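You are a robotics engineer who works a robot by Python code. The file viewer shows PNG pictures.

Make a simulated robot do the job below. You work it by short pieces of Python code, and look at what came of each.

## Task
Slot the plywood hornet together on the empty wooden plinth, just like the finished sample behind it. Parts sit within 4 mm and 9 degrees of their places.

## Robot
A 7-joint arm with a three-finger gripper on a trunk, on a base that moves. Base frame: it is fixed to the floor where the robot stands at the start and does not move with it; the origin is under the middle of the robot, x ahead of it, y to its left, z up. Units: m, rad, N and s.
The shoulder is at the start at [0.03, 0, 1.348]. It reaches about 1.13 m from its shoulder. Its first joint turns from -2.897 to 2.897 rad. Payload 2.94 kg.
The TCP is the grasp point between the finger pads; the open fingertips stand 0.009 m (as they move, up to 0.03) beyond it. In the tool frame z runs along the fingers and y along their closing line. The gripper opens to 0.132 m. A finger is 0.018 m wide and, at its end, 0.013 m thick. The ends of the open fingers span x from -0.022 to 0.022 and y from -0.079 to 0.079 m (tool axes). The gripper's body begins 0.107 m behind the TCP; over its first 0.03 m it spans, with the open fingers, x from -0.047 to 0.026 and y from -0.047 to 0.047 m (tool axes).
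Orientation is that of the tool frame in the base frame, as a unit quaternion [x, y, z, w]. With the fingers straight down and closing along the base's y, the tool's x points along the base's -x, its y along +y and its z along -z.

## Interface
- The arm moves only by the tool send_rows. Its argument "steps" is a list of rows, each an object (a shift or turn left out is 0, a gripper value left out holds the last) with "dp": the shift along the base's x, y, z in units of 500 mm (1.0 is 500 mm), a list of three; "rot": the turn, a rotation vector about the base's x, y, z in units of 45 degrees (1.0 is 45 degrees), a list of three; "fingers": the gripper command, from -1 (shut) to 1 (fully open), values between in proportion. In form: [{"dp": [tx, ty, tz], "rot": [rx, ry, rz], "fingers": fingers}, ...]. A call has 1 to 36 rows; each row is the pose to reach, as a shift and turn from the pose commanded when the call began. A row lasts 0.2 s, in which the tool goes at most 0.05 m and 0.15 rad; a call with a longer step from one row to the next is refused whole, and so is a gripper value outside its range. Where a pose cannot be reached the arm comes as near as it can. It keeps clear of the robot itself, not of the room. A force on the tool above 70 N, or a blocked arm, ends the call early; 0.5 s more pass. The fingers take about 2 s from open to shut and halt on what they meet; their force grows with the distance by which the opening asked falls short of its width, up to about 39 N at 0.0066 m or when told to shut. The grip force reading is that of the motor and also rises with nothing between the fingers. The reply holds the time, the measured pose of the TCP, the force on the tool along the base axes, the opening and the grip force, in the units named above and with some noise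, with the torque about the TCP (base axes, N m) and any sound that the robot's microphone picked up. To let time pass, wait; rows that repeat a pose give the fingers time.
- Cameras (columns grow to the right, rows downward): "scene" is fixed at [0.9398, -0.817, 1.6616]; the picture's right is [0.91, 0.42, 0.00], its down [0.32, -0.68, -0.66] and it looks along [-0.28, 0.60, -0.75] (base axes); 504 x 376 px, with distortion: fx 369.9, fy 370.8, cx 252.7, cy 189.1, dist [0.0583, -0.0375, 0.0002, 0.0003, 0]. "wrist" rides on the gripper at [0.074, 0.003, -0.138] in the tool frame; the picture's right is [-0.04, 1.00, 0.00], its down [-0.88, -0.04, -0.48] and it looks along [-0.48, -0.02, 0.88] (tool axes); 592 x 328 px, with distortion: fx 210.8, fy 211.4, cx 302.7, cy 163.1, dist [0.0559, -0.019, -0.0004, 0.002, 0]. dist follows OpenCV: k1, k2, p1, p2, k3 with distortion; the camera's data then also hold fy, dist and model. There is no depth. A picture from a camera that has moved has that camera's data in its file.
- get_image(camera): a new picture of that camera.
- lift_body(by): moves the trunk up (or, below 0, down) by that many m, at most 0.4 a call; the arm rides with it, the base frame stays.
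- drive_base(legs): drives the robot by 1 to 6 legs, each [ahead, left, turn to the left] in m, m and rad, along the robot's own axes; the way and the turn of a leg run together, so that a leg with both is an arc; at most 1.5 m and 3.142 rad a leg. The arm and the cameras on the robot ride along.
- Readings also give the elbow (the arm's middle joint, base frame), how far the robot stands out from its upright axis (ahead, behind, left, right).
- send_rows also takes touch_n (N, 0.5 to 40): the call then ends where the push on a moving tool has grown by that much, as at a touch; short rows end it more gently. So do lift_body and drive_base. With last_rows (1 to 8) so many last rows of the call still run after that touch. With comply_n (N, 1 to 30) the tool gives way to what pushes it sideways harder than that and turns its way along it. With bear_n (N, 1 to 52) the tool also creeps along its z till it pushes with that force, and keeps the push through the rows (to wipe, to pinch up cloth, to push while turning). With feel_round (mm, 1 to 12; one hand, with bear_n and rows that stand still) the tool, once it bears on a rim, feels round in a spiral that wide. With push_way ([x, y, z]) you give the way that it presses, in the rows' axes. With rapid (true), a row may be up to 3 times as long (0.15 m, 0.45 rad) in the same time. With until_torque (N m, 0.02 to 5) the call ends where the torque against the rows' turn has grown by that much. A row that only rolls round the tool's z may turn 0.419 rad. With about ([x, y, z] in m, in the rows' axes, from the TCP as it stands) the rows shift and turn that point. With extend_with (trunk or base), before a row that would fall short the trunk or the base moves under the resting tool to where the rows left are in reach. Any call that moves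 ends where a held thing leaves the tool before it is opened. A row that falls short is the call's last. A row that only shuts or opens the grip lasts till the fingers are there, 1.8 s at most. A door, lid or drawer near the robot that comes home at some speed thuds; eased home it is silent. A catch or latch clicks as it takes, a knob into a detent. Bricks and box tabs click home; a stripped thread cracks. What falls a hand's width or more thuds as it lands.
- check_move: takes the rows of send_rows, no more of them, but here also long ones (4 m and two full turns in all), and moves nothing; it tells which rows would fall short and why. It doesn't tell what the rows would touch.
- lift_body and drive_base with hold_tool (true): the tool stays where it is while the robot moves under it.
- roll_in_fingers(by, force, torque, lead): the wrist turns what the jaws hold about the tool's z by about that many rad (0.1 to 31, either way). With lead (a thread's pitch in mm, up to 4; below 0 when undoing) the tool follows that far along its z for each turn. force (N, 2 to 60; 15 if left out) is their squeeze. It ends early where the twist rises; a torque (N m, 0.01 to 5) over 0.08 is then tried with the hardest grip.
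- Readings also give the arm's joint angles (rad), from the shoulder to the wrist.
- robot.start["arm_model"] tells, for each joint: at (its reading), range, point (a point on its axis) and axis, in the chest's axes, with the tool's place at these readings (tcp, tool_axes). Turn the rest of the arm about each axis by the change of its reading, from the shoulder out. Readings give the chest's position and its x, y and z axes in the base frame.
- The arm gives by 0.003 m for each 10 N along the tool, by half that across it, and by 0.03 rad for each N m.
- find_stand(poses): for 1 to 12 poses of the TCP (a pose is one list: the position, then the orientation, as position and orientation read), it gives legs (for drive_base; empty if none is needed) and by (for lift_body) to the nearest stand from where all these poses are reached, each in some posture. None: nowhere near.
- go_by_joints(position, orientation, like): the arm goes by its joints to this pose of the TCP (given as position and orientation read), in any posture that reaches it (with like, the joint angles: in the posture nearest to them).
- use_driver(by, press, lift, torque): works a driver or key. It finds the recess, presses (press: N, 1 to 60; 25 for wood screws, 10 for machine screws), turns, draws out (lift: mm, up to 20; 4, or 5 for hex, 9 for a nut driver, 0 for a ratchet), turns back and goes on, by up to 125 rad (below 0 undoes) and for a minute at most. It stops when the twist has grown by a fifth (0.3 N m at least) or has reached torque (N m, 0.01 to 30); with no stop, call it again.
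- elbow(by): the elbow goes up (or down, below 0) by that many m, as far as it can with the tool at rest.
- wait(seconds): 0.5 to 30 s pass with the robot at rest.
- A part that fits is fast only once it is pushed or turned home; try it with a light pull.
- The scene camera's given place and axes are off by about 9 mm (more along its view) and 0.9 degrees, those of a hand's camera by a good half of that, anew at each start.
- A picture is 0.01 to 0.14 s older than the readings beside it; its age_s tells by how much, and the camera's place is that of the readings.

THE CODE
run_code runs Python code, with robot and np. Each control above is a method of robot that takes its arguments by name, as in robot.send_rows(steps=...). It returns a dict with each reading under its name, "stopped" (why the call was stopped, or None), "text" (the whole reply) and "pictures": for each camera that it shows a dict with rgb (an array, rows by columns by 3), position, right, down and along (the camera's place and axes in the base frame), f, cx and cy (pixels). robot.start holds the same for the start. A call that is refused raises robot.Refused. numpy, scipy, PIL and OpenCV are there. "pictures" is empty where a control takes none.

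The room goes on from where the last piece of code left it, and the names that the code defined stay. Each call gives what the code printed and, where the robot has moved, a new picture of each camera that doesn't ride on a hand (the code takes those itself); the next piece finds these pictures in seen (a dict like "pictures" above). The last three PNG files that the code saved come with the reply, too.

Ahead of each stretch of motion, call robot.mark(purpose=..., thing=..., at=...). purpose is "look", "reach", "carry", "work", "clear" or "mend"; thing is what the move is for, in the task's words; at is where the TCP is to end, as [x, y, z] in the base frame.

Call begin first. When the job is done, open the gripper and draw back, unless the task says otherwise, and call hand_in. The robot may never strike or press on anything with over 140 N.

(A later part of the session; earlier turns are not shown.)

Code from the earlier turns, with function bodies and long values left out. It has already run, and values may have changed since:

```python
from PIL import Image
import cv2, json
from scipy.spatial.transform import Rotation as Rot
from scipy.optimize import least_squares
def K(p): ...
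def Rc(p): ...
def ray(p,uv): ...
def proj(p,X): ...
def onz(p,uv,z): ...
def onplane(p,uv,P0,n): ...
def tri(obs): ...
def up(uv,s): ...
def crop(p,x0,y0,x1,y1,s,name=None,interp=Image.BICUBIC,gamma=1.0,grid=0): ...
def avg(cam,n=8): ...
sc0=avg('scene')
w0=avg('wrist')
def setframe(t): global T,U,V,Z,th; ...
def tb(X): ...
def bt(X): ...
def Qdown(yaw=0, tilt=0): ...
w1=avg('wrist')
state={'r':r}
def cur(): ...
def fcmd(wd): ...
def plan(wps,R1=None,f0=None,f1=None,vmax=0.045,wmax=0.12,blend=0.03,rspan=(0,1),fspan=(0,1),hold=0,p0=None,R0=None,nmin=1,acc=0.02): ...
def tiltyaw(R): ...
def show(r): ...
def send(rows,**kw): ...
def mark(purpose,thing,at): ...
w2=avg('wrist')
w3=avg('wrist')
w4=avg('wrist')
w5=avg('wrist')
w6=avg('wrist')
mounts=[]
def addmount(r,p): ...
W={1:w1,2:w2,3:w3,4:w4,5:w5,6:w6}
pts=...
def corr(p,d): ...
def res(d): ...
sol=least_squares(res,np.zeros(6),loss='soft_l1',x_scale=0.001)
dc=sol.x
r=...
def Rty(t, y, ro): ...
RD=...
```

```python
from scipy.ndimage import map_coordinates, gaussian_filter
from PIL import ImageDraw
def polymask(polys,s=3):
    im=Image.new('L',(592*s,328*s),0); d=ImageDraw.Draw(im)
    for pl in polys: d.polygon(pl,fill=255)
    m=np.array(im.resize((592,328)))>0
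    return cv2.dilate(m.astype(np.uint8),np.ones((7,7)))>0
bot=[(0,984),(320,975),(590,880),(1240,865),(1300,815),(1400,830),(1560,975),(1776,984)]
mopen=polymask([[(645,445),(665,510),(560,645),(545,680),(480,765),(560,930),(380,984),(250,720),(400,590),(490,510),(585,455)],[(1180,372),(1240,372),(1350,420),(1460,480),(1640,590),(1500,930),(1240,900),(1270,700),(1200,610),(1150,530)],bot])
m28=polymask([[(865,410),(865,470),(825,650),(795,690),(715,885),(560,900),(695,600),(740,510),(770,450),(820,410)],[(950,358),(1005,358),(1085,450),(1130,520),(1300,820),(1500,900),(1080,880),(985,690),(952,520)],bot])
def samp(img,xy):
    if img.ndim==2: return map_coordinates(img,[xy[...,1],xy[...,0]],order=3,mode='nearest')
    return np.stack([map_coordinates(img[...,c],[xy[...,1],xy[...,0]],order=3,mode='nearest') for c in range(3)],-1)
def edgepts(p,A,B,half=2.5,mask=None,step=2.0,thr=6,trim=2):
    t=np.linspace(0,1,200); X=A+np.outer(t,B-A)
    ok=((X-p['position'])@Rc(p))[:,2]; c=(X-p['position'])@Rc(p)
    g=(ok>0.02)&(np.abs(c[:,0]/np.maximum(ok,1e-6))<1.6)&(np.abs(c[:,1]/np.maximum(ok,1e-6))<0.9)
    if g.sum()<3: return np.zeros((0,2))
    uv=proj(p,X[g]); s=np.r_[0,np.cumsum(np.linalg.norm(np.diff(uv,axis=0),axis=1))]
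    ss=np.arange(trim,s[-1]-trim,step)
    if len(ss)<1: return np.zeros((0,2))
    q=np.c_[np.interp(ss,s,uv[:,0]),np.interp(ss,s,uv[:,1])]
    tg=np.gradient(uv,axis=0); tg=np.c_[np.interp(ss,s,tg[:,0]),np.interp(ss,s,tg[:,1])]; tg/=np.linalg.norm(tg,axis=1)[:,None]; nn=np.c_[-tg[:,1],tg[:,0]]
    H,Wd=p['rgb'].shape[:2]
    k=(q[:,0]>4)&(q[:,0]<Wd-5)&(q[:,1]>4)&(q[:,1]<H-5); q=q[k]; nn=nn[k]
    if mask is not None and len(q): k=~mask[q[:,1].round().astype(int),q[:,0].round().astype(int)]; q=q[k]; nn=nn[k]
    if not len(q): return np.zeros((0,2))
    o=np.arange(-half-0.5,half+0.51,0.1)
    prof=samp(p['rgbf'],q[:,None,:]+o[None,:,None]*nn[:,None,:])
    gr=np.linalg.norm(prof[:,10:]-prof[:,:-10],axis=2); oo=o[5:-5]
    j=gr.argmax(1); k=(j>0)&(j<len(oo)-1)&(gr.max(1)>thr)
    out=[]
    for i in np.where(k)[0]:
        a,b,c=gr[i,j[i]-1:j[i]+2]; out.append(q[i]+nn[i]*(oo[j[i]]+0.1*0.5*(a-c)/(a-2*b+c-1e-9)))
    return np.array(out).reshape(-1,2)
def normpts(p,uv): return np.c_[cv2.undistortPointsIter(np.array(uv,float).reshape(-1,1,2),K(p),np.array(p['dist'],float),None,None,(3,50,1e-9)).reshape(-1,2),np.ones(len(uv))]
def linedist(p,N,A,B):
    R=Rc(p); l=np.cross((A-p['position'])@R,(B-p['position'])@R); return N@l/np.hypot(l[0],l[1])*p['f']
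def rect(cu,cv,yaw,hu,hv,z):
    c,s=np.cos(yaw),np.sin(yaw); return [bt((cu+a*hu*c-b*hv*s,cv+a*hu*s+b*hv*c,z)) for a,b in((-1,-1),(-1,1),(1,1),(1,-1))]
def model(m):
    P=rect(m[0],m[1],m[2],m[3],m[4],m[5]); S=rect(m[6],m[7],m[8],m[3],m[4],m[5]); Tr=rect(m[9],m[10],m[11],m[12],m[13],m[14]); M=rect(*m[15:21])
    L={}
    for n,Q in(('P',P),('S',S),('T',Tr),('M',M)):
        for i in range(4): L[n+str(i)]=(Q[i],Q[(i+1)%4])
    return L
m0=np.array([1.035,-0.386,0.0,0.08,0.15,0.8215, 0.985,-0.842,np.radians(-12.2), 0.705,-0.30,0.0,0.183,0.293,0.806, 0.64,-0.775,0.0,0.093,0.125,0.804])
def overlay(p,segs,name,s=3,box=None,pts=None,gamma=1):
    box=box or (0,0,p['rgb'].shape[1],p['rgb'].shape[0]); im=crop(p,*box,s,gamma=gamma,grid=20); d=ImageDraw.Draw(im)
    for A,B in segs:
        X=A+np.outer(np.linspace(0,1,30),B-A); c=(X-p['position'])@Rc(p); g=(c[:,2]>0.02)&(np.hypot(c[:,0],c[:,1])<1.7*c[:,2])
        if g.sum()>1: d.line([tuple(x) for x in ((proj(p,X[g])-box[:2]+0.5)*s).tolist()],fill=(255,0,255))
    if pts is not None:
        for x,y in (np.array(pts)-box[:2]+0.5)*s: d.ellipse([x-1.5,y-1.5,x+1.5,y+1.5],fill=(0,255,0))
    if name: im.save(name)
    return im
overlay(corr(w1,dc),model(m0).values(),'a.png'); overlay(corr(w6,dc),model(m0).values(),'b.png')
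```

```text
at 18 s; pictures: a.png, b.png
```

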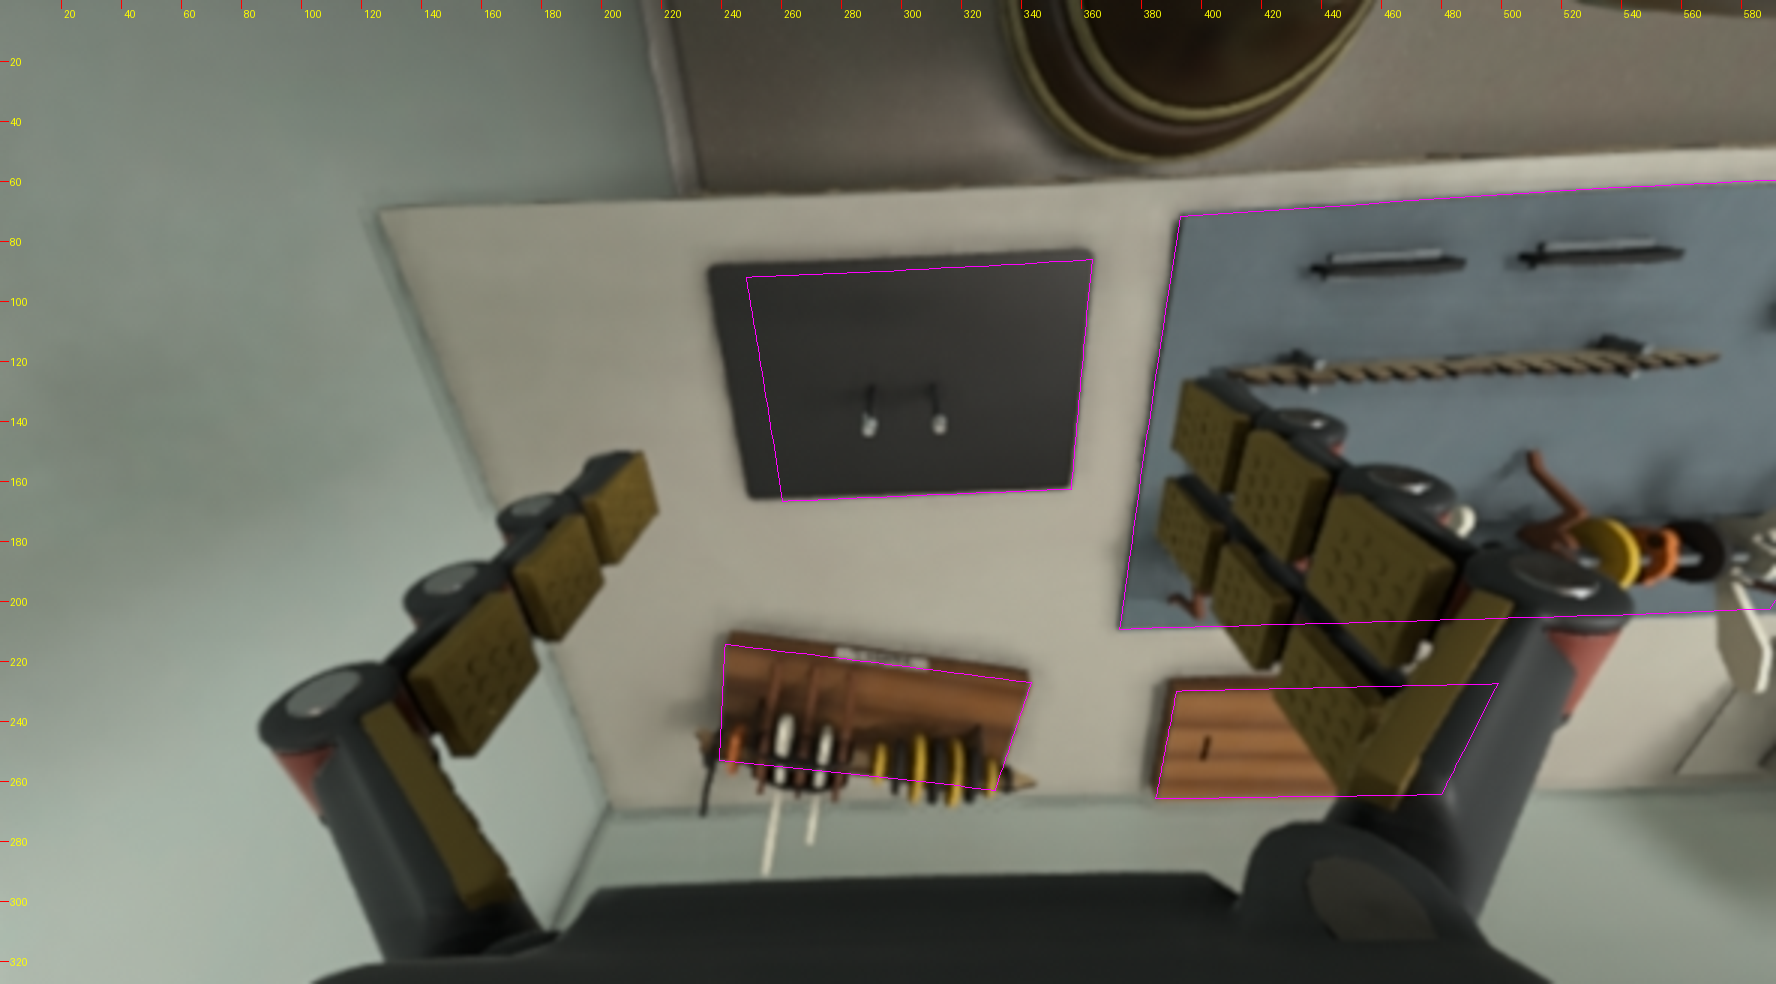

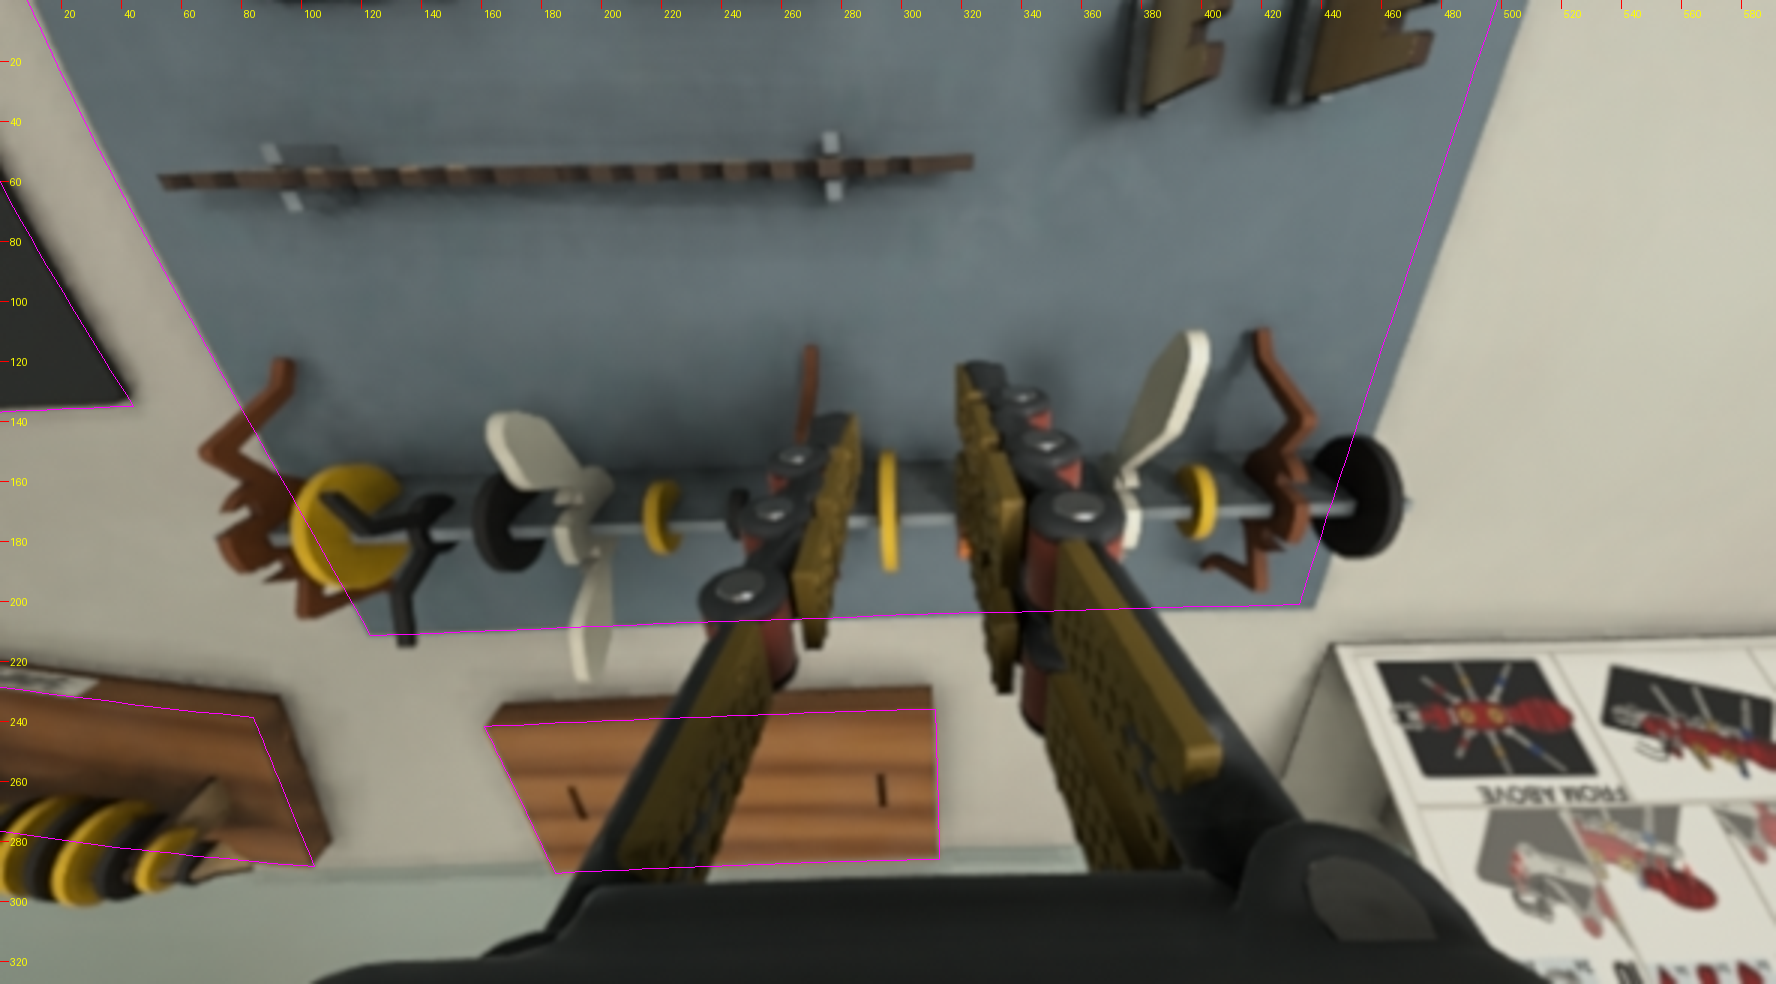

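```python
m0=np.array([1.035,-0.386,0.0,0.08,0.15,0.8215, 0.985,-0.842,np.radians(-12.2), 0.705,-0.294,0.0,0.183,0.299,0.806, 0.636,-0.79,0.0,0.094,0.14,0.804,0.802])
def model(m):
    P=rect(m[0],m[1],m[2],m[3],m[4],m[5]); S=rect(m[6],m[7],m[8],m[3],m[4],m[5]); Tr=rect(m[9],m[10],m[11],m[12],m[13],m[14]); M=rect(*m[15:21])
    Pb=rect(m[0],m[1],m[2],m[3],m[4],m[21]); Sb=rect(m[6],m[7],m[8],m[3],m[4],m[21])
    L={}
    for n,Q in(('P',P),('S',S),('T',Tr),('M',M),('Pb',Pb),('Sb',Sb)):
        for i in range(4): L[n+str(i)]=(Q[i],Q[(i+1)%4])
    return L
# 0 near, 1 +v end, 2 far, 3 -v end
use={1:['P2','P3','Pb0','Sb0','S3','T0','T2','T3','M0','M1','M2','M3'],2:['P2','P1','P3','Pb3'],3:['S1','S3','P2','P3','Pb3'],4:['S1','S2','S3','P2','P3','Pb3','Pb0','Sb0'],
 5:['P2','P3','Pb0','P0','S1','Sb1','Sb0','T2','T3'],6:['P1','P2','P3','Pb0','P0','S1','Sb1','Sb0','T1','T2','T3','M1','M2']}
MK={k:(m28 if k==6 else mopen) for k in W}
Mrot=Rot.from_rotvec(np.mean([(R.inv()*Rot.from_matrix(Rc(W[k]))).as_rotvec() for k,(p,R) in RD.items()],0)); Mpos=np.array([0.0737,0.0032,-0.1386])
def viaTCP(k):
    q=dict(W[k]); p,R=RD[k]; Rt=Rot.from_matrix(Rc(W[k]))*Mrot.inv(); q['position']=p+Rt.apply(Mpos); return q
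def fit(hyp,m,d,iters=3,perview=0):
    base={k:(W[k] if hyp=='A' else viaTCP(k)) for k in W}
    e=np.zeros(6*len(W))
    def cam(k,d,e): 
        i=list(W).index(k); return corr(base[k],d+e[6*i:6*i+6])
    for it in range(iters):
        L=model(m); E=[]
        for k in W:
            for n in use[k]:
                uv=edgepts(cam(k,d,e),*L[n],half=(2.5 if it==0 else 1.5),mask=MK[k],trim=4)
                if len(uv)>2: E.append((k,n,normpts(W[k],uv)))
        def f(x,full=False):
            L=model(x[:len(m)]); d=x[len(m):len(m)+6]; ee=x[len(m)+6:] if perview else e; C={k:cam(k,d,ee) for k in W}
            o=[linedist(C[k],N,*L[n]) for k,n,N in E]
            if full: return o
            o=[np.sign(a)*np.sqrt(np.log1p((a/0.3)**2))*min(1,np.sqrt(10/len(a))) for a in o]
            pr=[(x[:len(m)]-m0)/0.01,d[:3]/0.004,d[3:]/0.006]
            if perview: pr.append((ee.reshape(-1,6)/([perview]*3+[perview]*3)).ravel())
            return np.concatenate(o+pr)
        s=least_squares(f,np.r_[m,d,e] if perview else np.r_[m,d],x_scale=0.001); m=s.x[:len(m)]; d=s.x[len(m):len(m)+6]
        if perview: e=s.x[len(m)+6:]
    o=f(s.x,True)
    print(hyp,'cost',s.cost,'d',d,'\nm',m)
    for k in W: print(k,[(n,round(float(np.median(a)),2)) for (kk,n,N),a in zip(E,o) if kk==k], (tb(cam(k,d,e)['position']-corr(W[k],d)['position'])*1000).round(1) if perview else '')
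    return m,d
mA,dA=fit('A',m0,dc); mB,dB=fit('B',m0,dc+np.r_[Mrot.inv().apply([0,-0.001,0.0015]),0,0,0]); mC,dC=fit('A',mA,dA,perview=0.001)
```

```text
A cost 82.08577443353288 d [-0.0017  0.0015 -0.0005  0.0037  0.0035 -0.004 ] 
m [ 1.0348 -0.3865  0.0062  0.0795  0.1496  0.8231  0.9858 -0.8419 -0.2173  0.7072 -0.294  -0.0058  0.1853  0.3004  0.805   0.6359 -0.7892 -0.0056  0.0974
  0.1408  0.8031  0.8019]
1 [('P2', -0.22), ('P3', 0.11), ('Pb0', 0.17), ('Sb0', -0.02), ('S3', 0.14), ('T0', -0.01), ('T2', -0.28), ('T3', -0.12), ('M0', 0.01), ('M1', -0.01), ('M2', -0.06), ('M3', 0.01)] 
2 [('P2', 0.04), ('P1', 0.4), ('P3', -0.12), ('Pb3', -0.06)] 
3 [('S1', -0.3), ('S3', -0.26), ('P2', -0.15), ('P3', 0.12), ('Pb3', -0.1)] 
4 [('S1', 0.04), ('S2', 0.02), ('S3', 0.01), ('P2', 0.04), ('P3', -0.02), ('Pb3', -0.2), ('Pb0', 0.0), ('Sb0', -0.24)] 
5 [('P2', 0.06), ('P3', -0.0), ('Pb0', 0.1), ('P0', -0.15), ('S1', 0.06), ('Sb1', 0.1), ('Sb0', 0.23), ('T2', 0.21), ('T3', -0.01)] 
6 [('P1', -0.09), ('P2', 0.2), ('P3', 0.22), ('Pb0', 0.02), ('P0', -0.18), ('S1', 0.07), ('Sb1', 0.0), ('Sb0', -0.02), ('T1', -0.01), ('T2', -0.04), ('T3', 0.04), ('M1', 0.0), ('M2', 0.03)] 
B cost 97.19815094717829 d [ 0.005  -0.0014 -0.001   0.0064  0.0046 -0.0002] 
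m [ 1.0336 -0.3775  0.0006  0.0798  0.1499  0.8218  0.9824 -0.834  -0.2204  0.7043 -0.2832 -0.0087  0.1861  0.3016  0.8048  0.6357 -0.7808 -0.0117  0.0935
  0.1412  0.8021  0.8006]
1 [('P2', -0.1), ('P3', -0.06), ('Pb0', 0.09), ('Sb0', -0.15), ('S3', -0.12), ('T0', -0.0), ('T2', -0.15), ('T3', -0.47), ('M1', -0.04), ('M2', 0.08), ('M3', 0.0)] 
2 [('P2', 0.47), ('P1', -0.07), ('P3', 0.3), ('Pb3', 0.45)] 
3 [('S1', -0.17), ('S3', 0.51), ('P2', -0.11), ('P3', -0.09), ('Pb3', -0.17)] 
4 [('S1', 0.14), ('S2', 0.09), ('S3', 0.06), ('P2', 0.0), ('P3', 0.04), ('Pb3', -0.07), ('Pb0', -0.11), ('Sb0', -0.07)] 
5 [('P2', -0.16), ('P3', 0.06), ('Pb0', 0.05), ('P0', -0.14), ('S1', 0.13), ('Sb1', 0.13), ('Sb0', 0.32), ('T2', 0.21), ('T3', 0.13)] 
6 [('P1', -0.06), ('P2', 0.15), ('P3', -0.0), ('Pb0', 0.16), ('P0', -0.0), ('S1', -0.04), ('Sb1', -0.08), ('Sb0', 0.03), ('T1', 0.0), ('T2', -0.16), ('T3', -0.03), ('M1', 0.01), ('M2', -0.06)] 
A cost 62.84826575902002 d [-0.0018  0.0006 -0.0013  0.004   0.0043 -0.0021] 
m [ 1.0341 -0.3861  0.0026  0.0795  0.1494  0.8232  0.9841 -0.8412 -0.2193  0.7062 -0.2932 -0.007   0.1856  0.3004  0.8052  0.6343 -0.7885 -0.0077  0.0975
  0.1408  0.8031  0.802 ]
1 [('P2', -0.07), ('P3', 0.05), ('Pb0', 0.03), ('Sb0', -0.11), ('S3', 0.03), ('T0', -0.01), ('T2', -0.09), ('T3', -0.2), ('M0', 0.01), ('M1', -0.03), ('M2', 0.05), ('M3', 0.01)] [-0.2  0.6  0. ]
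2 [('P2', -0.01), ('P1', 0.03), ('P3', -0.04), ('Pb3', 0.08)] [ 0.  -0.3  0.3]
3 [('S1', -0.05), ('S3', -0.03), ('P2', 0.0), ('P3', 0.02), ('Pb3', -0.08)] [-0.2 -0.2 -0.5]
4 [('S1', 0.06), ('S2', -0.01), ('S3', 0.03), ('P2', -0.01), ('P3', 0.04), ('Pb3', -0.07), ('Pb0', -0.01), ('Sb0', -0.05)] [-0.2  0.  -0.2]
5 [('P2', 0.02), ('P3', -0.12), ('Pb0', 0.11), ('P0', -0.12), ('S1', -0.02), ('Sb1', 0.04), ('Sb0', 0.12), ('T2', 0.13), ('T3', 0.08)] [0.4 0.1 0.2]
6 [('P1', -0.06), ('P2', 0.1), ('P3', 0.03), ('Pb0', 0.08), ('P0', -0.12), ('S1', 0.06), ('Sb1', -0.01), ('Sb0', -0.03), ('T1', -0.0), ('T2', -0.1), ('T3', -0.03), ('M1', 0.01), ('M2', -0.03)] [ 0.2 -0.2  0.3]
at 18 s; pictures: none, as the robot has not moved
```

```python
dc=(dA+dC)/2
crop(w6,250,105,370,245,9,'a.png',gamma=0.6,grid=10)
crop(w2,160,120,240,220,10,'b.png',gamma=0.6,grid=10)
crop(w2,370,115,450,215,10,'c.png',gamma=0.6,grid=10)
def toolcam(d=None):
    q=dict(w6); q['position']=Mpos.copy(); q['right'],q['down'],q['along']=Mrot.as_matrix().T; return corr(q,dc if d is None else d)
tc=toolcam(); print(tc['position'],tc['right'],tc['down'],tc['along'])
```

```text
[ 0.0733  0.0014 -0.1399] [-0.0381  0.9993 -0.0025] [-0.8804 -0.0348 -0.473 ] [-0.4727 -0.0158  0.8811]
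at 18 s; pictures: a.png, b.png, c.png
```

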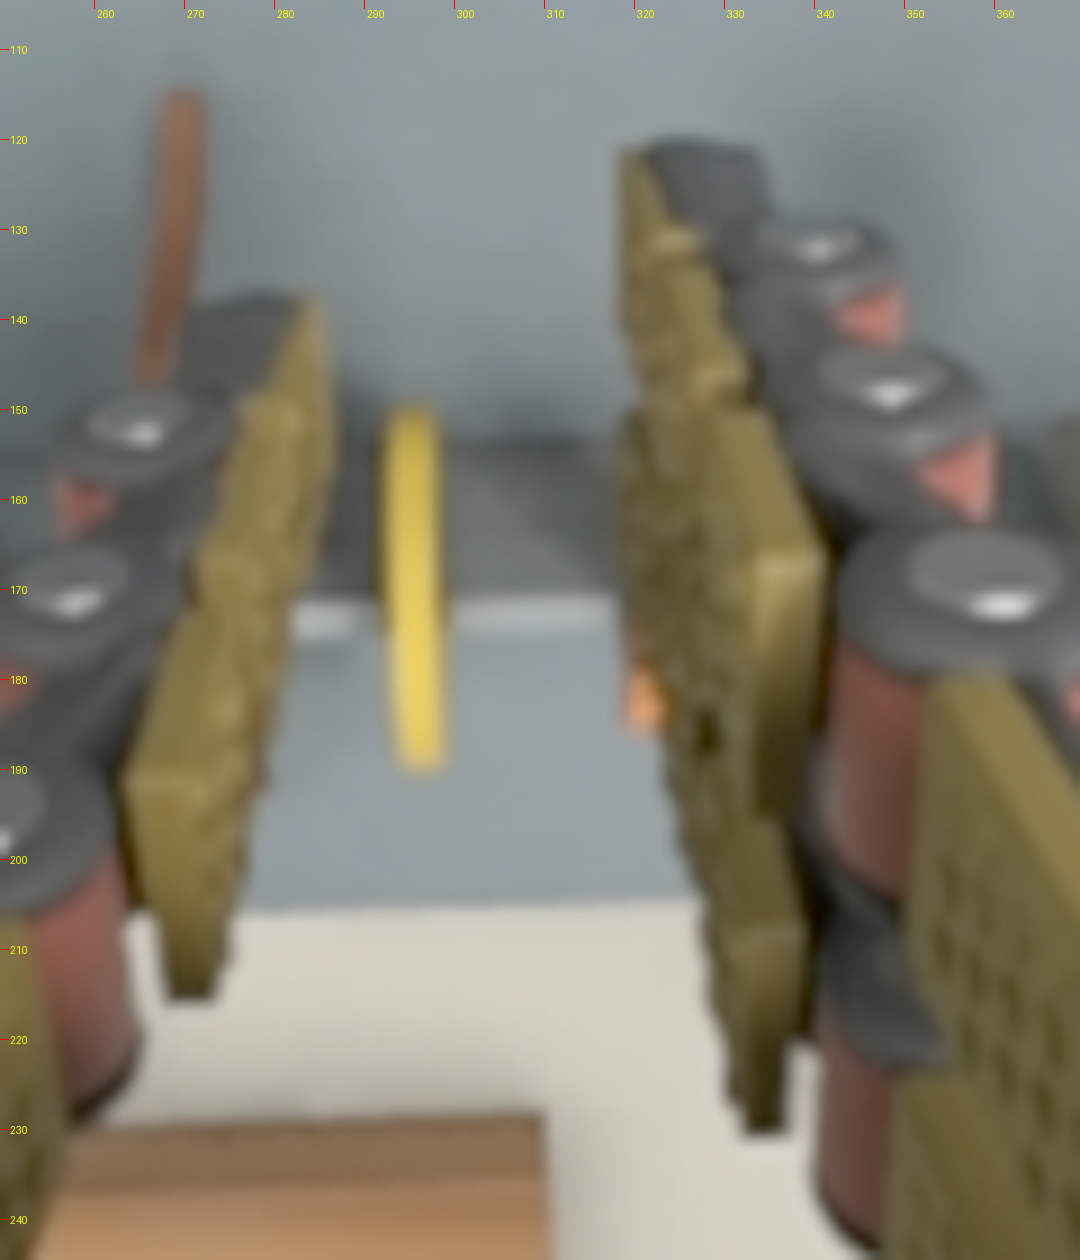

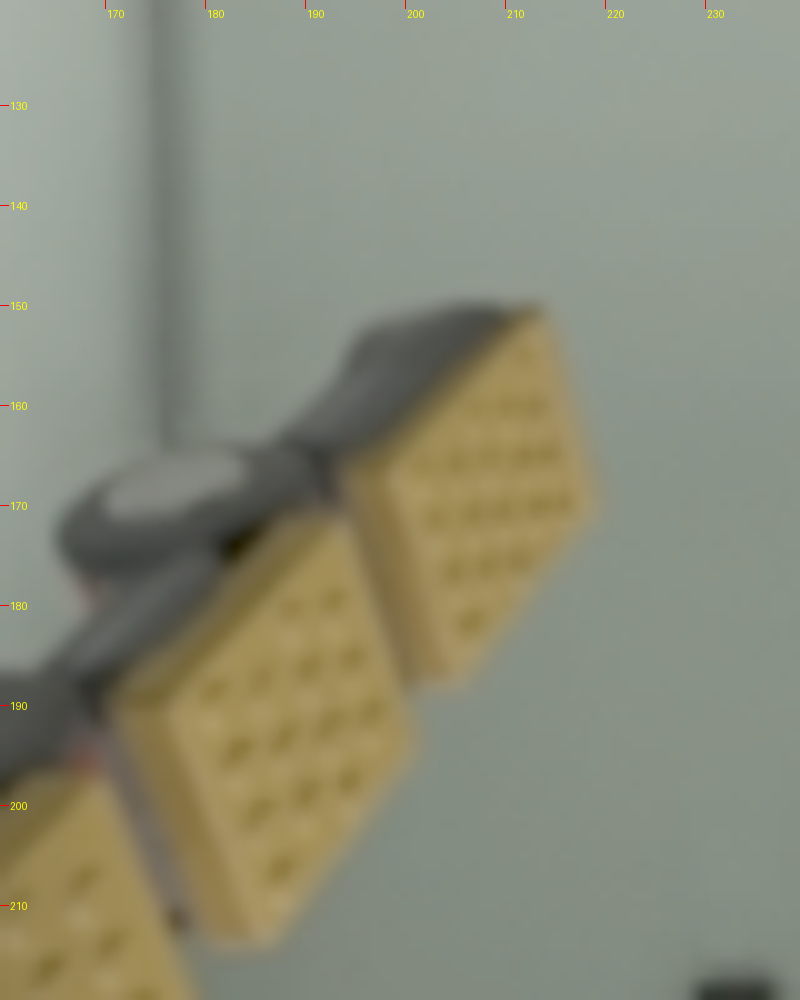

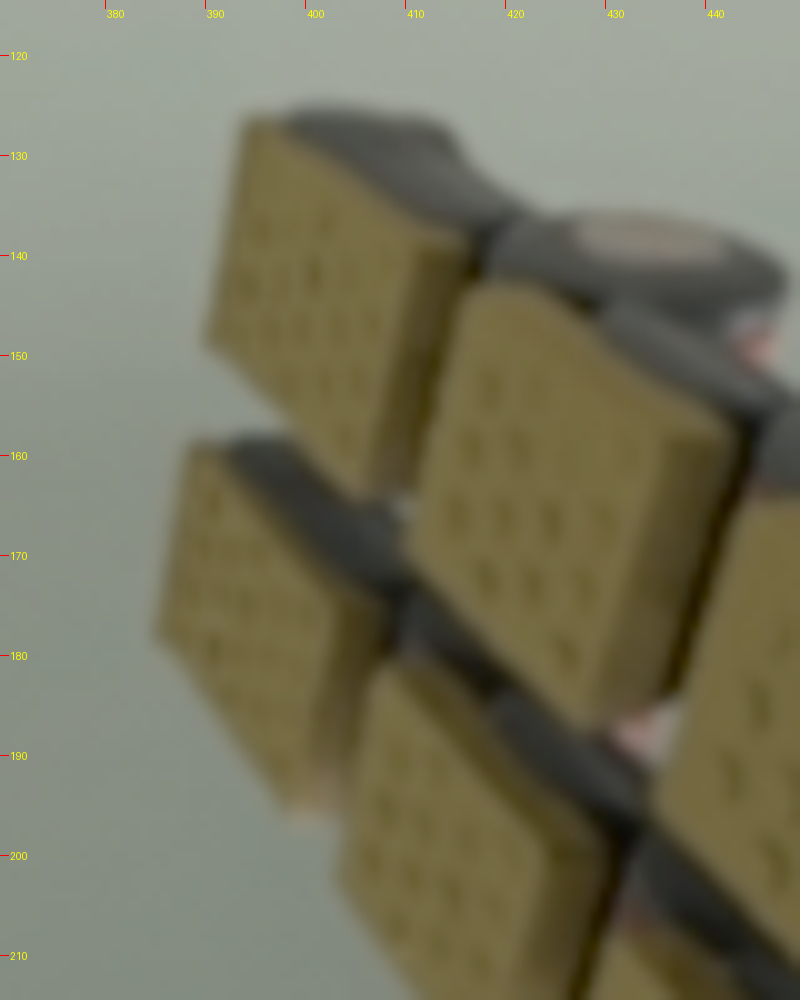

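```python
ex,ey,ez=np.eye(3)
print(onplane(tc,[(214.0,149.7),(219.7,170.5),(198,167),(206,188)],[0,-0.0659,0],ey))
print(onplane(tc,[(393.8,126.0),(389.8,149.0),(388.5,158.3),(384.7,178),(411,139)],[0,0.0659,0],ey))
for uv,x in [((214.0,149.7),0.009),((219.7,170.5),-0.009),((393.8,126.0),0.022),((389.8,149.0),0.004),((388.5,158.3),-0.004),((384.7,178),-0.022),
  ((285.2,137.0),0.009),((287.3,156),-0.009),((318.2,120.7),0.022),((318.2,141),0.004),((318.3,150),-0.004),((270,191),0.009),((333.5,167),0.022),((264.5,152),0.009),((257,169),0.009),((256,156),0.0),((350,134),0.02),((360,150),0.02),((334.5,122),0.02)]:
    print(uv,onplane(tc,uv,[x,0,0],ex)[0])
c6=corr(w6,dc)
```

```text
[[ 0.0106 -0.0659  0.0024]
 [-0.0073 -0.0659  0.0028]
 [ 0.011  -0.0659 -0.0242]
 [-0.0059 -0.0659 -0.0226]]
[[ 0.0211  0.0659  0.0092]
 [ 0.003   0.0659  0.009 ]
 [-0.0047  0.0659  0.0085]
 [-0.0233  0.0659  0.0092]
 [ 0.0218  0.0659 -0.0178]]
(214.0, 149.7) [ 0.009  -0.0676  0.0061]
(219.7, 170.5) [-0.009  -0.0674  0.0059]
(393.8, 126.0) [0.022  0.0648 0.0067]
(389.8, 149.0) [0.004  0.0649 0.0068]
(388.5, 158.3) [-0.004   0.0653  0.0071]
(384.7, 178) [-0.022   0.065   0.0071]
(285.2, 137.0) [ 0.009  -0.0154  0.0274]
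(287.3, 156) [-0.009  -0.015   0.0277]
(318.2, 120.7) [0.022  0.0124 0.0271]
(318.2, 141) [0.004  0.0124 0.0281]
(318.3, 150) [-0.004   0.0124  0.0272]
(270, 191) [ 0.009  -0.0179 -0.0496]
(333.5, 167) [ 0.022   0.0148 -0.0495]
(264.5, 152) [ 0.009  -0.0285 -0.0011]
(257, 169) [ 0.009  -0.0292 -0.0257]
(256, 156) [ 0.     -0.0383  0.0114]
(350, 134) [ 0.02    0.0327 -0.0002]
(360, 150) [ 0.02    0.0333 -0.0269]
(334.5, 122) [0.02   0.0258 0.0283]
at 18 s; pictures: none, as the robot has not moved
```

```python
# put the finger mid-plane at y=0: keep the camera's world pose, shift the camera-to-tool offset
Mpos=np.array([0.0737,0.0045,-0.1386]); tc=toolcam(); print(tc['position'])
C={k:corr(W[k],dc) for k in W}
mm=(mA+mC)/2
S0=bt((mm[6],mm[7],0)); Sa=Rot.from_rotvec(Z*mm[8]).apply(V); Sn=Rot.from_rotvec(Z*mm[8]).apply(U)
def sf(X): X=np.array(X)-S0; return np.stack([X@Sn,X@Sa,X[...,2]],-1)
def fs(x): x=np.array(x); return S0+x[...,0:1]*Sn+x[...,1:2]*Sa+x[...,2:3]*Z
D={'Y1':[(304.5,58.1),(304.9,94.5),(293.9,120.7),(294.1,148.5)],'B1':[(321.9,50.7),(320.9,100.1),(307.9,115.9),(307.5,153.1)],
'Y2':[(339.9,43.3),(337.5,104.5),(321.9,111.5),(321.3,157.3)],'B2':[(358.1,43.5),(353.1,103.5),(336.1,112.3),(334.3,156.7)],
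'Y3':[(377.5,41.7),(369.5,103.3),(350.3,111.5),(348.1,157.1)],'B3':[(394.1,47.5),(385.1,97.7),(364.3,115.7),(361.1,152.9)],
'Y4':[(410.1,53.7),(404.5,90.1),(377.7,120.9),(375.9,148.3)],'B4':[(425.9,58.7),(420.5,84.3),(389.5,125.5),(387.5,143.5)]}
an=np.linspace(0,2*np.pi,720)
for n,o in D.items():
    def f(x):
        out=[]
        for k,(t,b) in ((3,o[:2]),(4,o[2:])):
            uv=proj(C[k],fs(np.c_[x[4]+x[2]*np.cos(an),x[0]+0*an,x[1]+x[3]*np.sin(an)]))
            i,j=uv[:,1].argmin(),uv[:,1].argmax()
            out+=[uv[i,1]-t[1],uv[j,1]-b[1],(uv[i,0]-t[0])*.5,(uv[j,0]-b[0])*.5]
        return out+[x[4]/0.002]
    s=least_squares(f,[0.05,0.87,0.02,0.02,0],x_scale=0.001,diff_step=1e-4); print(n,(s.x*1000).round(1),round(s.cost,2))
for n,o in {'tail':{1:(1036,782),2:(1173,66),3:(1359,206),6:(250,868)},'forefar':pts['forefar'],'hindfar':pts['hindfar'],
  'forenear':{3:(455,42),4:(563,183)},'hindnear':{3:(705,114),4:(722,268)},'knee3far':{3:(833,342),4:(810,503)},'knee2far':{3:(749,343),4:(734,503)},
  'postfoot':{3:(1186,85),4:(1088,329),5:(357,521)},'antnear':{3:(362,252),4:(437,356)},'strip+':{3:(832,237),4:(820,387)},'strip-':{3:(565,245),4:(595,390)}}.items():
    X,e=tri([(C[k],up(uv,3)) for k,uv in o.items()]); print(n,(sf(X)*1000).round(1),np.array(e).tolist())
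def rectify(p,O,A,B,ar,br,res=0.00025,name=None,gamma=0.7,tick=0.01):
    """picture of the plane O+a*A+b*B; a to the right, b upward"""
    a=np.arange(ar[0],ar[1],res); b=np.arange(br[1],br[0],-res); aa,bb=np.meshgrid(a,b)
    X=O+aa.reshape(-1,1)*A+bb.reshape(-1,1)*B; uv=proj(p,X).astype(np.float32).reshape(len(b),len(a),2)
    im=cv2.remap(p['rgbf'].astype(np.float32),uv[...,0],uv[...,1],cv2.INTER_CUBIC)
    im=Image.fromarray((255*(np.clip(im,0,255)/255)**gamma).astype(np.uint8)); d=ImageDraw.Draw(im)
    for x in np.arange(np.ceil(ar[0]/tick)*tick,ar[1],tick):
        X=(x-ar[0])/res; d.line([(X,0),(X,10)],fill=(255,0,0)); d.line([(X,len(b)-10),(X,len(b))],fill=(255,0,0)); d.text((X+2,10),'%d'%round(x*1000),fill=(255,255,0))
    for y in np.arange(np.ceil(br[0]/tick)*tick,br[1],tick):
        Y=(br[1]-y)/res; d.line([(0,Y),(10,Y)],fill=(255,0,0)); d.line([(len(a)-10,Y),(len(a),Y)],fill=(255,0,0)); d.text((12,Y-5),'%d'%round(y*1000),fill=(255,255,0))
    if name: im.save(name)
    return im
rectify(C[3],S0-0.003*Sn,Sa,Z,(-0.19,0.18),(0.81,0.93),res=0.0002,name='a.png')
w0c=corr(w0,dc)
rectify(w0c,bt((0.65,0,0)),V,Z,(-0.56,-0.16),(0.78,0.89),res=0.00025,name='b.png')
rectify(C[1],bt((0.65,0,0)),V,Z,(-0.56,-0.16),(0.76,0.91),res=0.00025,name='c.png')
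```

```text
[ 0.0733  0.0027 -0.1399]
Y1 [ 11.3 870.1  18.5  17.6   0.1] 0.05
B1 [ 29.3 870.6  24.5  24.1  -0.1] 0.04
Y2 [ 47.7 870.2  30.1  29.8   0. ] 0.02
B2 [ 65.6 870.5  29.2  29.2  -0.1] 0.1
Y3 [ 84.2 870.7  30.2  29.3  -0.2] 0.19
B3 [101.5 871.4  24.9  23.2  -0.6] 0.3
Y4 [120.7 870.5  17.9  17.4  -0.1] 0.06
B4 [136.9 870.8  12.1  12.2  -0.4] 0.4
tail [ -1.3 166.7 870.1] [[0.1, -0.3], [0.3, 0.5], [-0.9, 0.7], [0.0, -0.4]]
forefar [ 88.6 -78.2 929.6] [[-0.1, 0.0], [0.3, 0.2], [0.0, -0.4], [-0.2, 0.2]]
hindfar [ 60.7 -41.8 915.4] [[-0.2, -0.1], [0.1, 0.4], [0.3, -0.3], [0.0, -0.1]]
forenear [-95.1 -79.4 916.3] [[-1.0, -0.1], [0.6, 0.2]]
hindnear [-66.8 -41.8 898.7] [[-1.3, 0.1], [0.9, 0.1]]
knee3far [ 43.9 -23.8 884.2] [[0.2, -0.0], [-0.2, 0.0]]
knee2far [ 45.3 -59.7 882.5] [[0.2, -0.0], [-0.2, 0.0]]
postfoot [-17.2 110.  824.9] [[-0.3, 0.4], [0.3, 0.4], [-0.0, -0.5]]
antnear [ -40.5 -140.7  914.6] [[1.2, 0.0], [-0.9, -0.2]]
strip+ [-17.9 -14.9 889.5] [[1.1, -0.1], [-0.9, 0.0]]
strip- [ -14.4 -105.2  886.7] [[0.0, -0.0], [-0.0, -0.0]]
at 18 s; pictures: a.png, b.png, c.png
```

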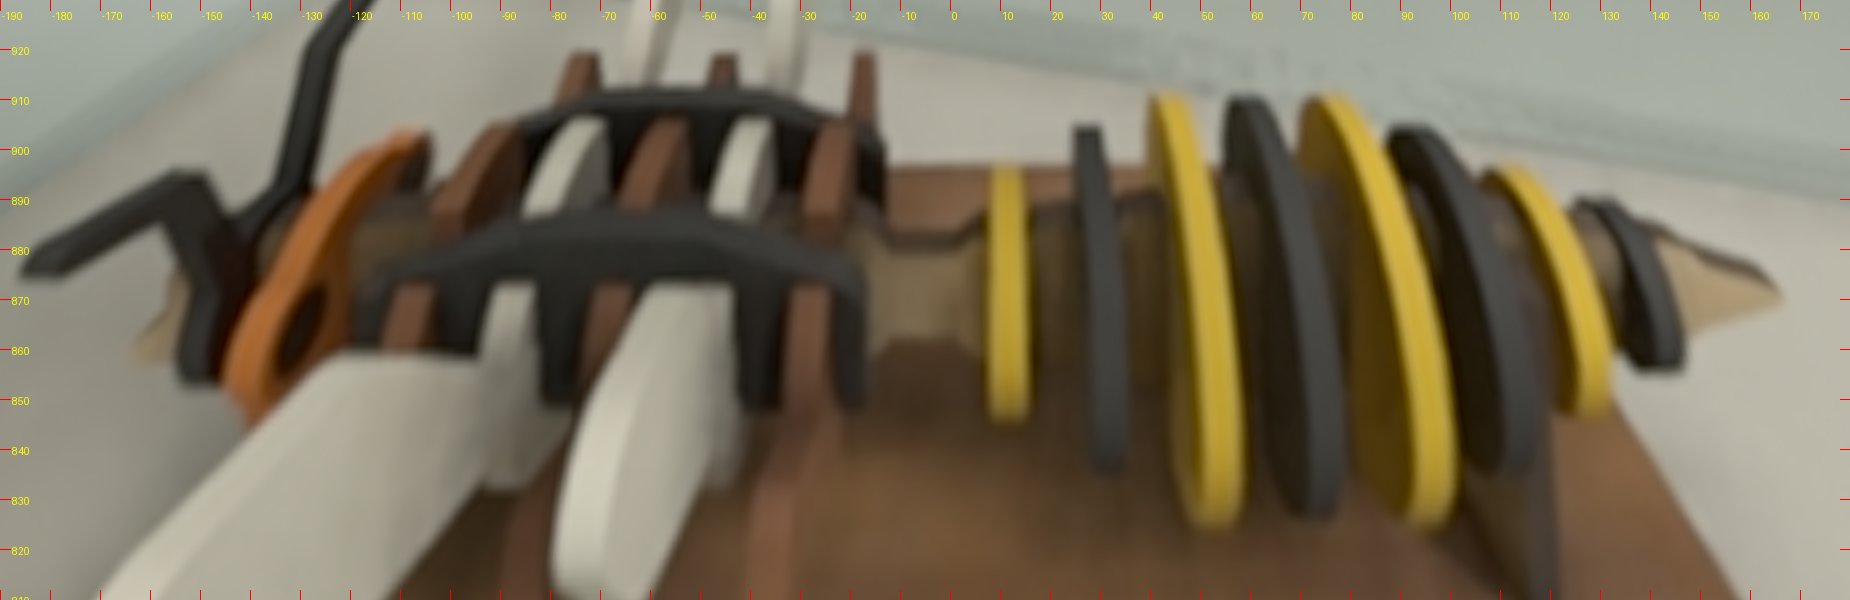

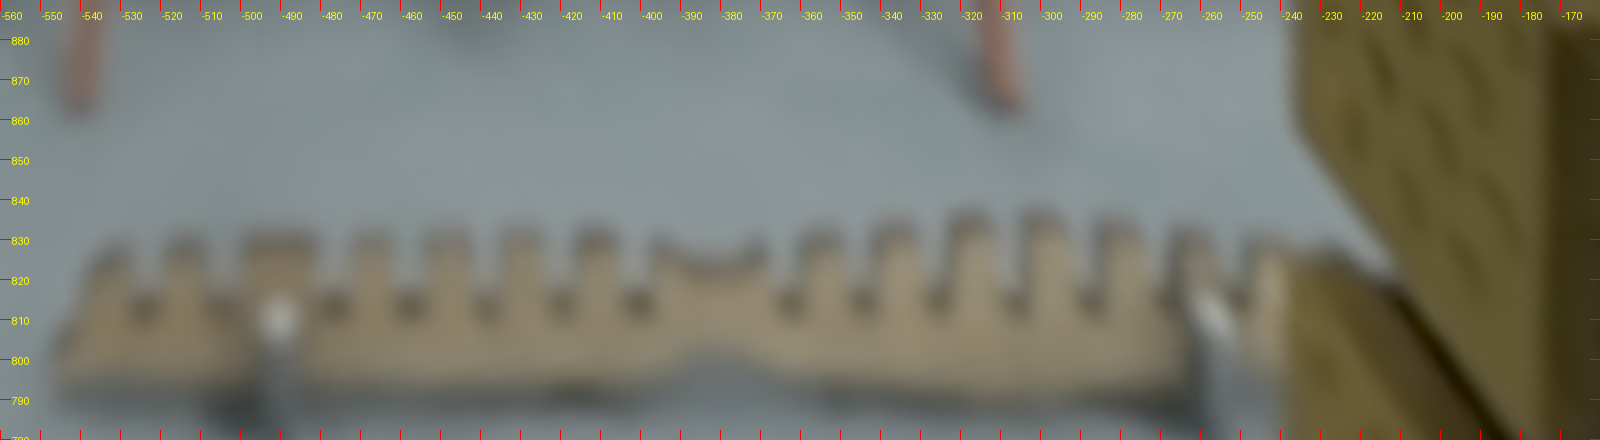

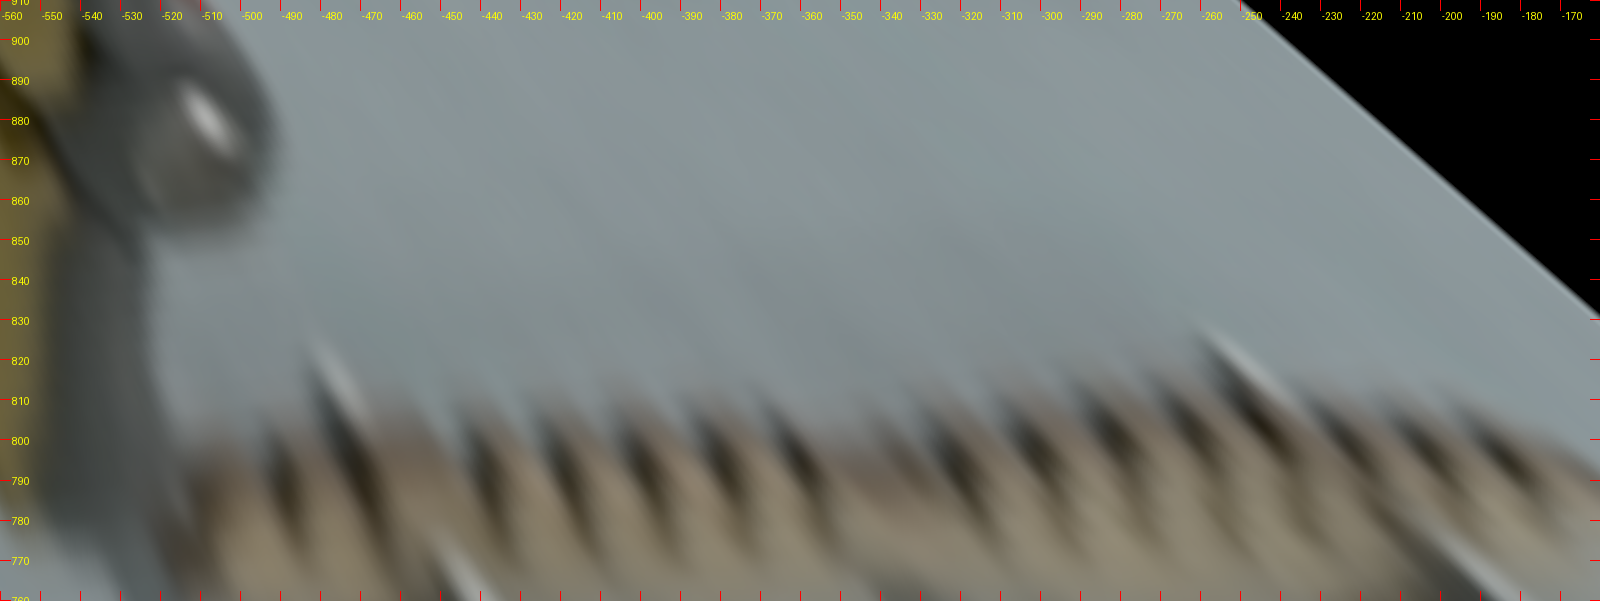

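```python
L=model(mm)
sp={'PA':(bt((mm[0]-mm[3],mm[1]-mm[4],mm[5])),(369.3,311))}
P=rect(*mm[0:6]); Tr=rect(*mm[9:15])
X=np.array(P+Tr); uv=np.array([(369.3,311),(374.5,212),(434,224),(443.5,328),(188,291.5),(250,137.5),(356.5,156),(338,330)])
s=least_squares(lambda d:np.r_[(proj(corr(sc0,d),X)-uv).ravel()/0.5,d[:3]/0.009,d[3:]/0.012],np.zeros(6),x_scale=0.001); ds=s.x; print(ds,s.cost)
for it in range(3):
    E=[(n,normpts(sc0,edgepts(corr(sc0,ds),*L[n],half=1.5,trim=4))) for n in ['P0','P1','P2','Pb3','T0','T1','T2','T3','M1','M0','M2']]
    def f(d):
        o=[linedist(corr(sc0,d),N,*L[n]) for n,N in E]
        return np.concatenate([np.sign(a)*np.sqrt(np.log1p((a/0.3)**2))*min(1,np.sqrt(10/len(a))) for a in o]+[d[:3]/0.009,d[3:]/0.012])
    ds=least_squares(f,ds,x_scale=0.001).x
print(ds,[(n,round(float(np.median(linedist(corr(sc0,ds),N,*L[n]))),2)) for n,N in E])
SC=corr(sc0,ds)
crop(sc0,245,130,285,180,20,'a.png',gamma=0.7,grid=5)
crop(w6,360,0,490,50,12,'b.png',gamma=0.7,grid=10)
```

```text
[ 0.0046 -0.01    0.0055  0.0011  0.004  -0.0005] 9.023849158338855
[ 0.0025 -0.0117  0.0107 -0.0002  0.0065  0.0011] [('P0', -0.16), ('P1', -0.02), ('P2', -0.04), ('Pb3', 0.01), ('T0', 0.11), ('T1', -0.07), ('T2', 0.19), ('T3', -0.15), ('M1', -0.04), ('M0', -0.13), ('M2', -0.09)]
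at 18 s; pictures: a.png, b.png
```

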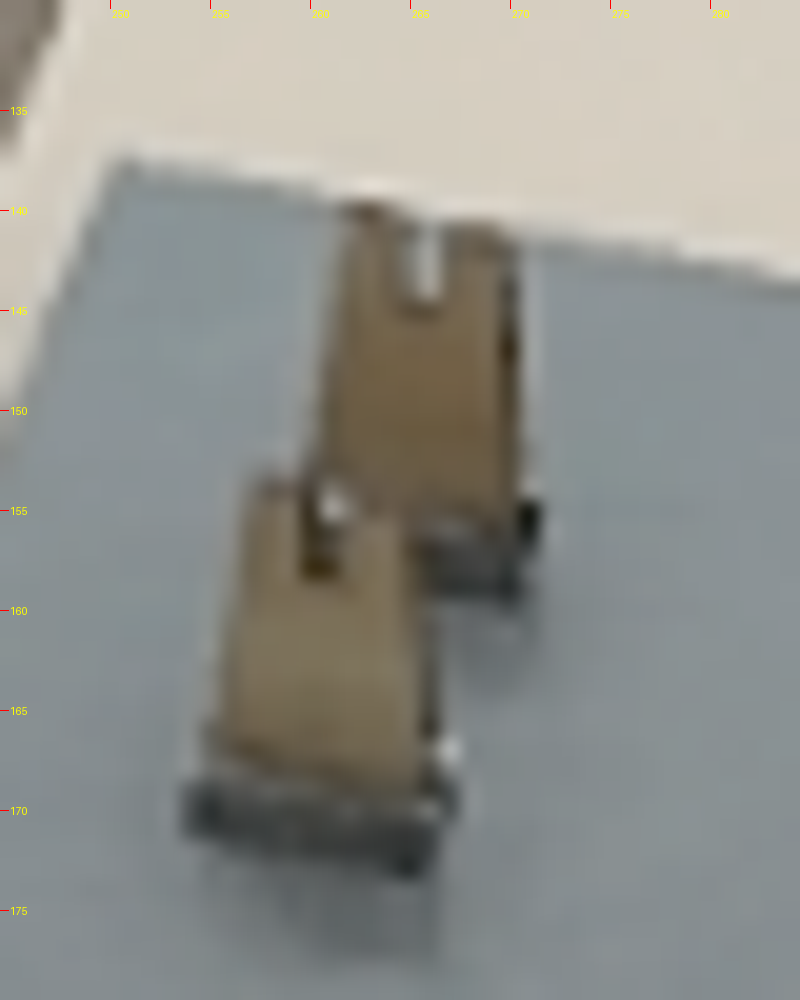

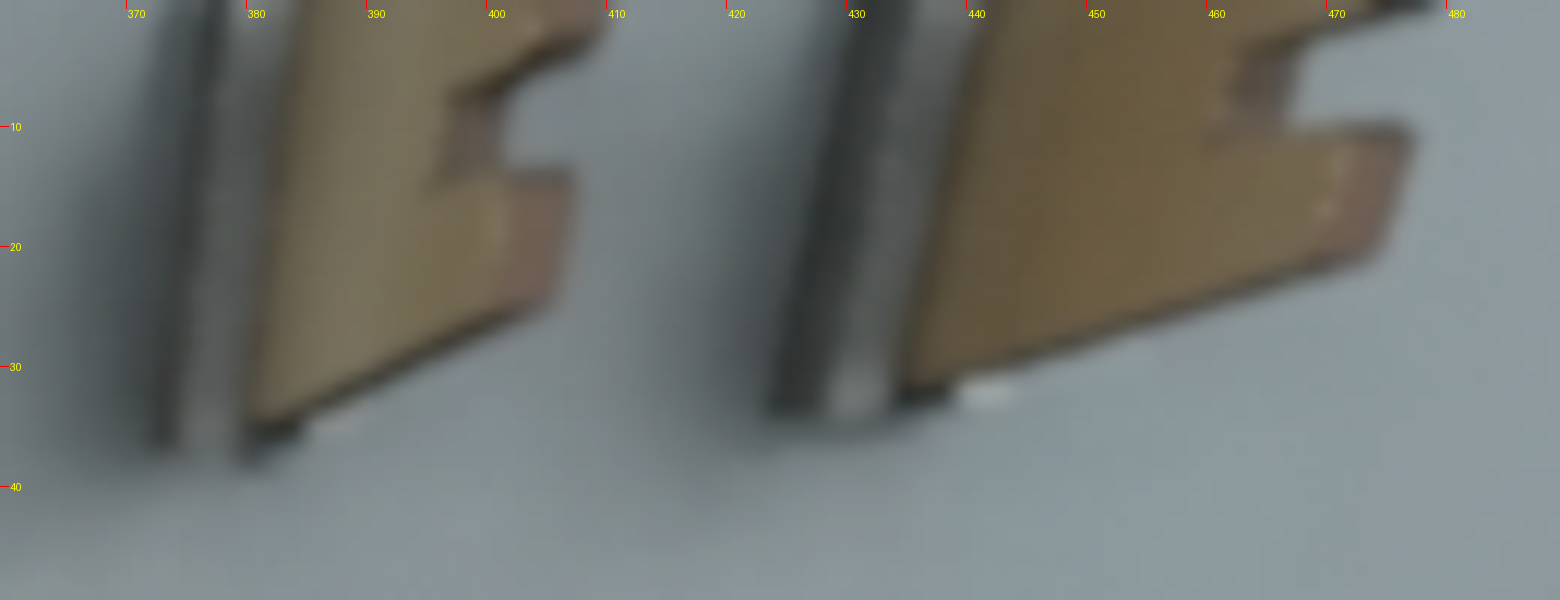

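```python
for n,a,b in [('p1 notch',(260.5,157.7),(398.7,10.5)),('p1 top far',(263.7,155),(403.8,19.5)),('p2 notch',(265.6,144.9),(464.3,7)),('p2 top far',(268.7,141.3),(472.8,15.5)),('p1 holder',(264.8,170.7),(376.5,37.5)),('p2 holder',(269.8,157.2),(430.5,34))]:
    X,e=tri([(SC,a),(C[6],b)]); print(n,tb(X),e)
for n,a,b in [('tail',(265.7,183.5),up((972,161),3))]:
    X,e=tri([(SC,a),(C[6],b),(C[1],up((1718,356),3))]); print(n,tb(X),e)
for n,a,b,c in [('holder+ far',(264.2,196.7),(835,191),(1633,371)),('holder+ near',(258.7,195.7),(831,142),(1645,348)),('holder- far',(244.5,261),(293,202),(1311,385)),('holder- near',(238.3,259.7),(271,154),(1318,362))]:
    X,e=tri([(SC,a),(C[6],up(b,3)),(C[1],up(c,3))]); print(n,tb(X),e)
```

```text
p1 notch [ 0.5973 -0.1443  0.8657] [array([0.2, 0. ]), array([ 0. , -0.9])]
p1 top far [ 0.6063 -0.1425  0.8776] [array([0.1, 0. ]), array([-0. , -0.4])]
p2 notch [ 0.5979 -0.0778  0.861 ] [array([ 0.1, -0. ]), array([ 0. , -0.4])]
p2 top far [ 0.6072 -0.0785  0.8789] [array([-0.,  0.]), array([0. , 0.1])]
p1 holder [ 0.6158 -0.1494  0.8182] [array([ 0.9, -0. ]), array([-0.3, -2.7])]
p2 holder [ 0.6165 -0.083   0.8163] [array([ 0.6, -0.1]), array([-0.2, -1.9])]
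tail [ 0.6319 -0.2162  0.8351] [array([ 0.4, -0.4]), array([-0.5, -0.4]), array([-0.5, -0.3])]
holder+ far [ 0.6399 -0.2722  0.838 ] [array([0.3, 0. ]), array([-0.2, -0.9]), array([-0.,  0.])]
holder+ near [ 0.6231 -0.2722  0.838 ] [array([ 0.2, -0.1]), array([-0.2, -0.4]), array([-0.1, -0.1])]
holder- far [ 0.6387 -0.492   0.8378] [array([-0.1,  0. ]), array([ 0.1, -0.4]), array([-0.1,  0.3])]
holder- near [ 0.6219 -0.4919  0.8378] [array([-0.3, -0.2]), array([ 0.3, -0.2]), array([-0.3,  0.4])]
at 18 s; pictures: none, as the robot has not moved
```

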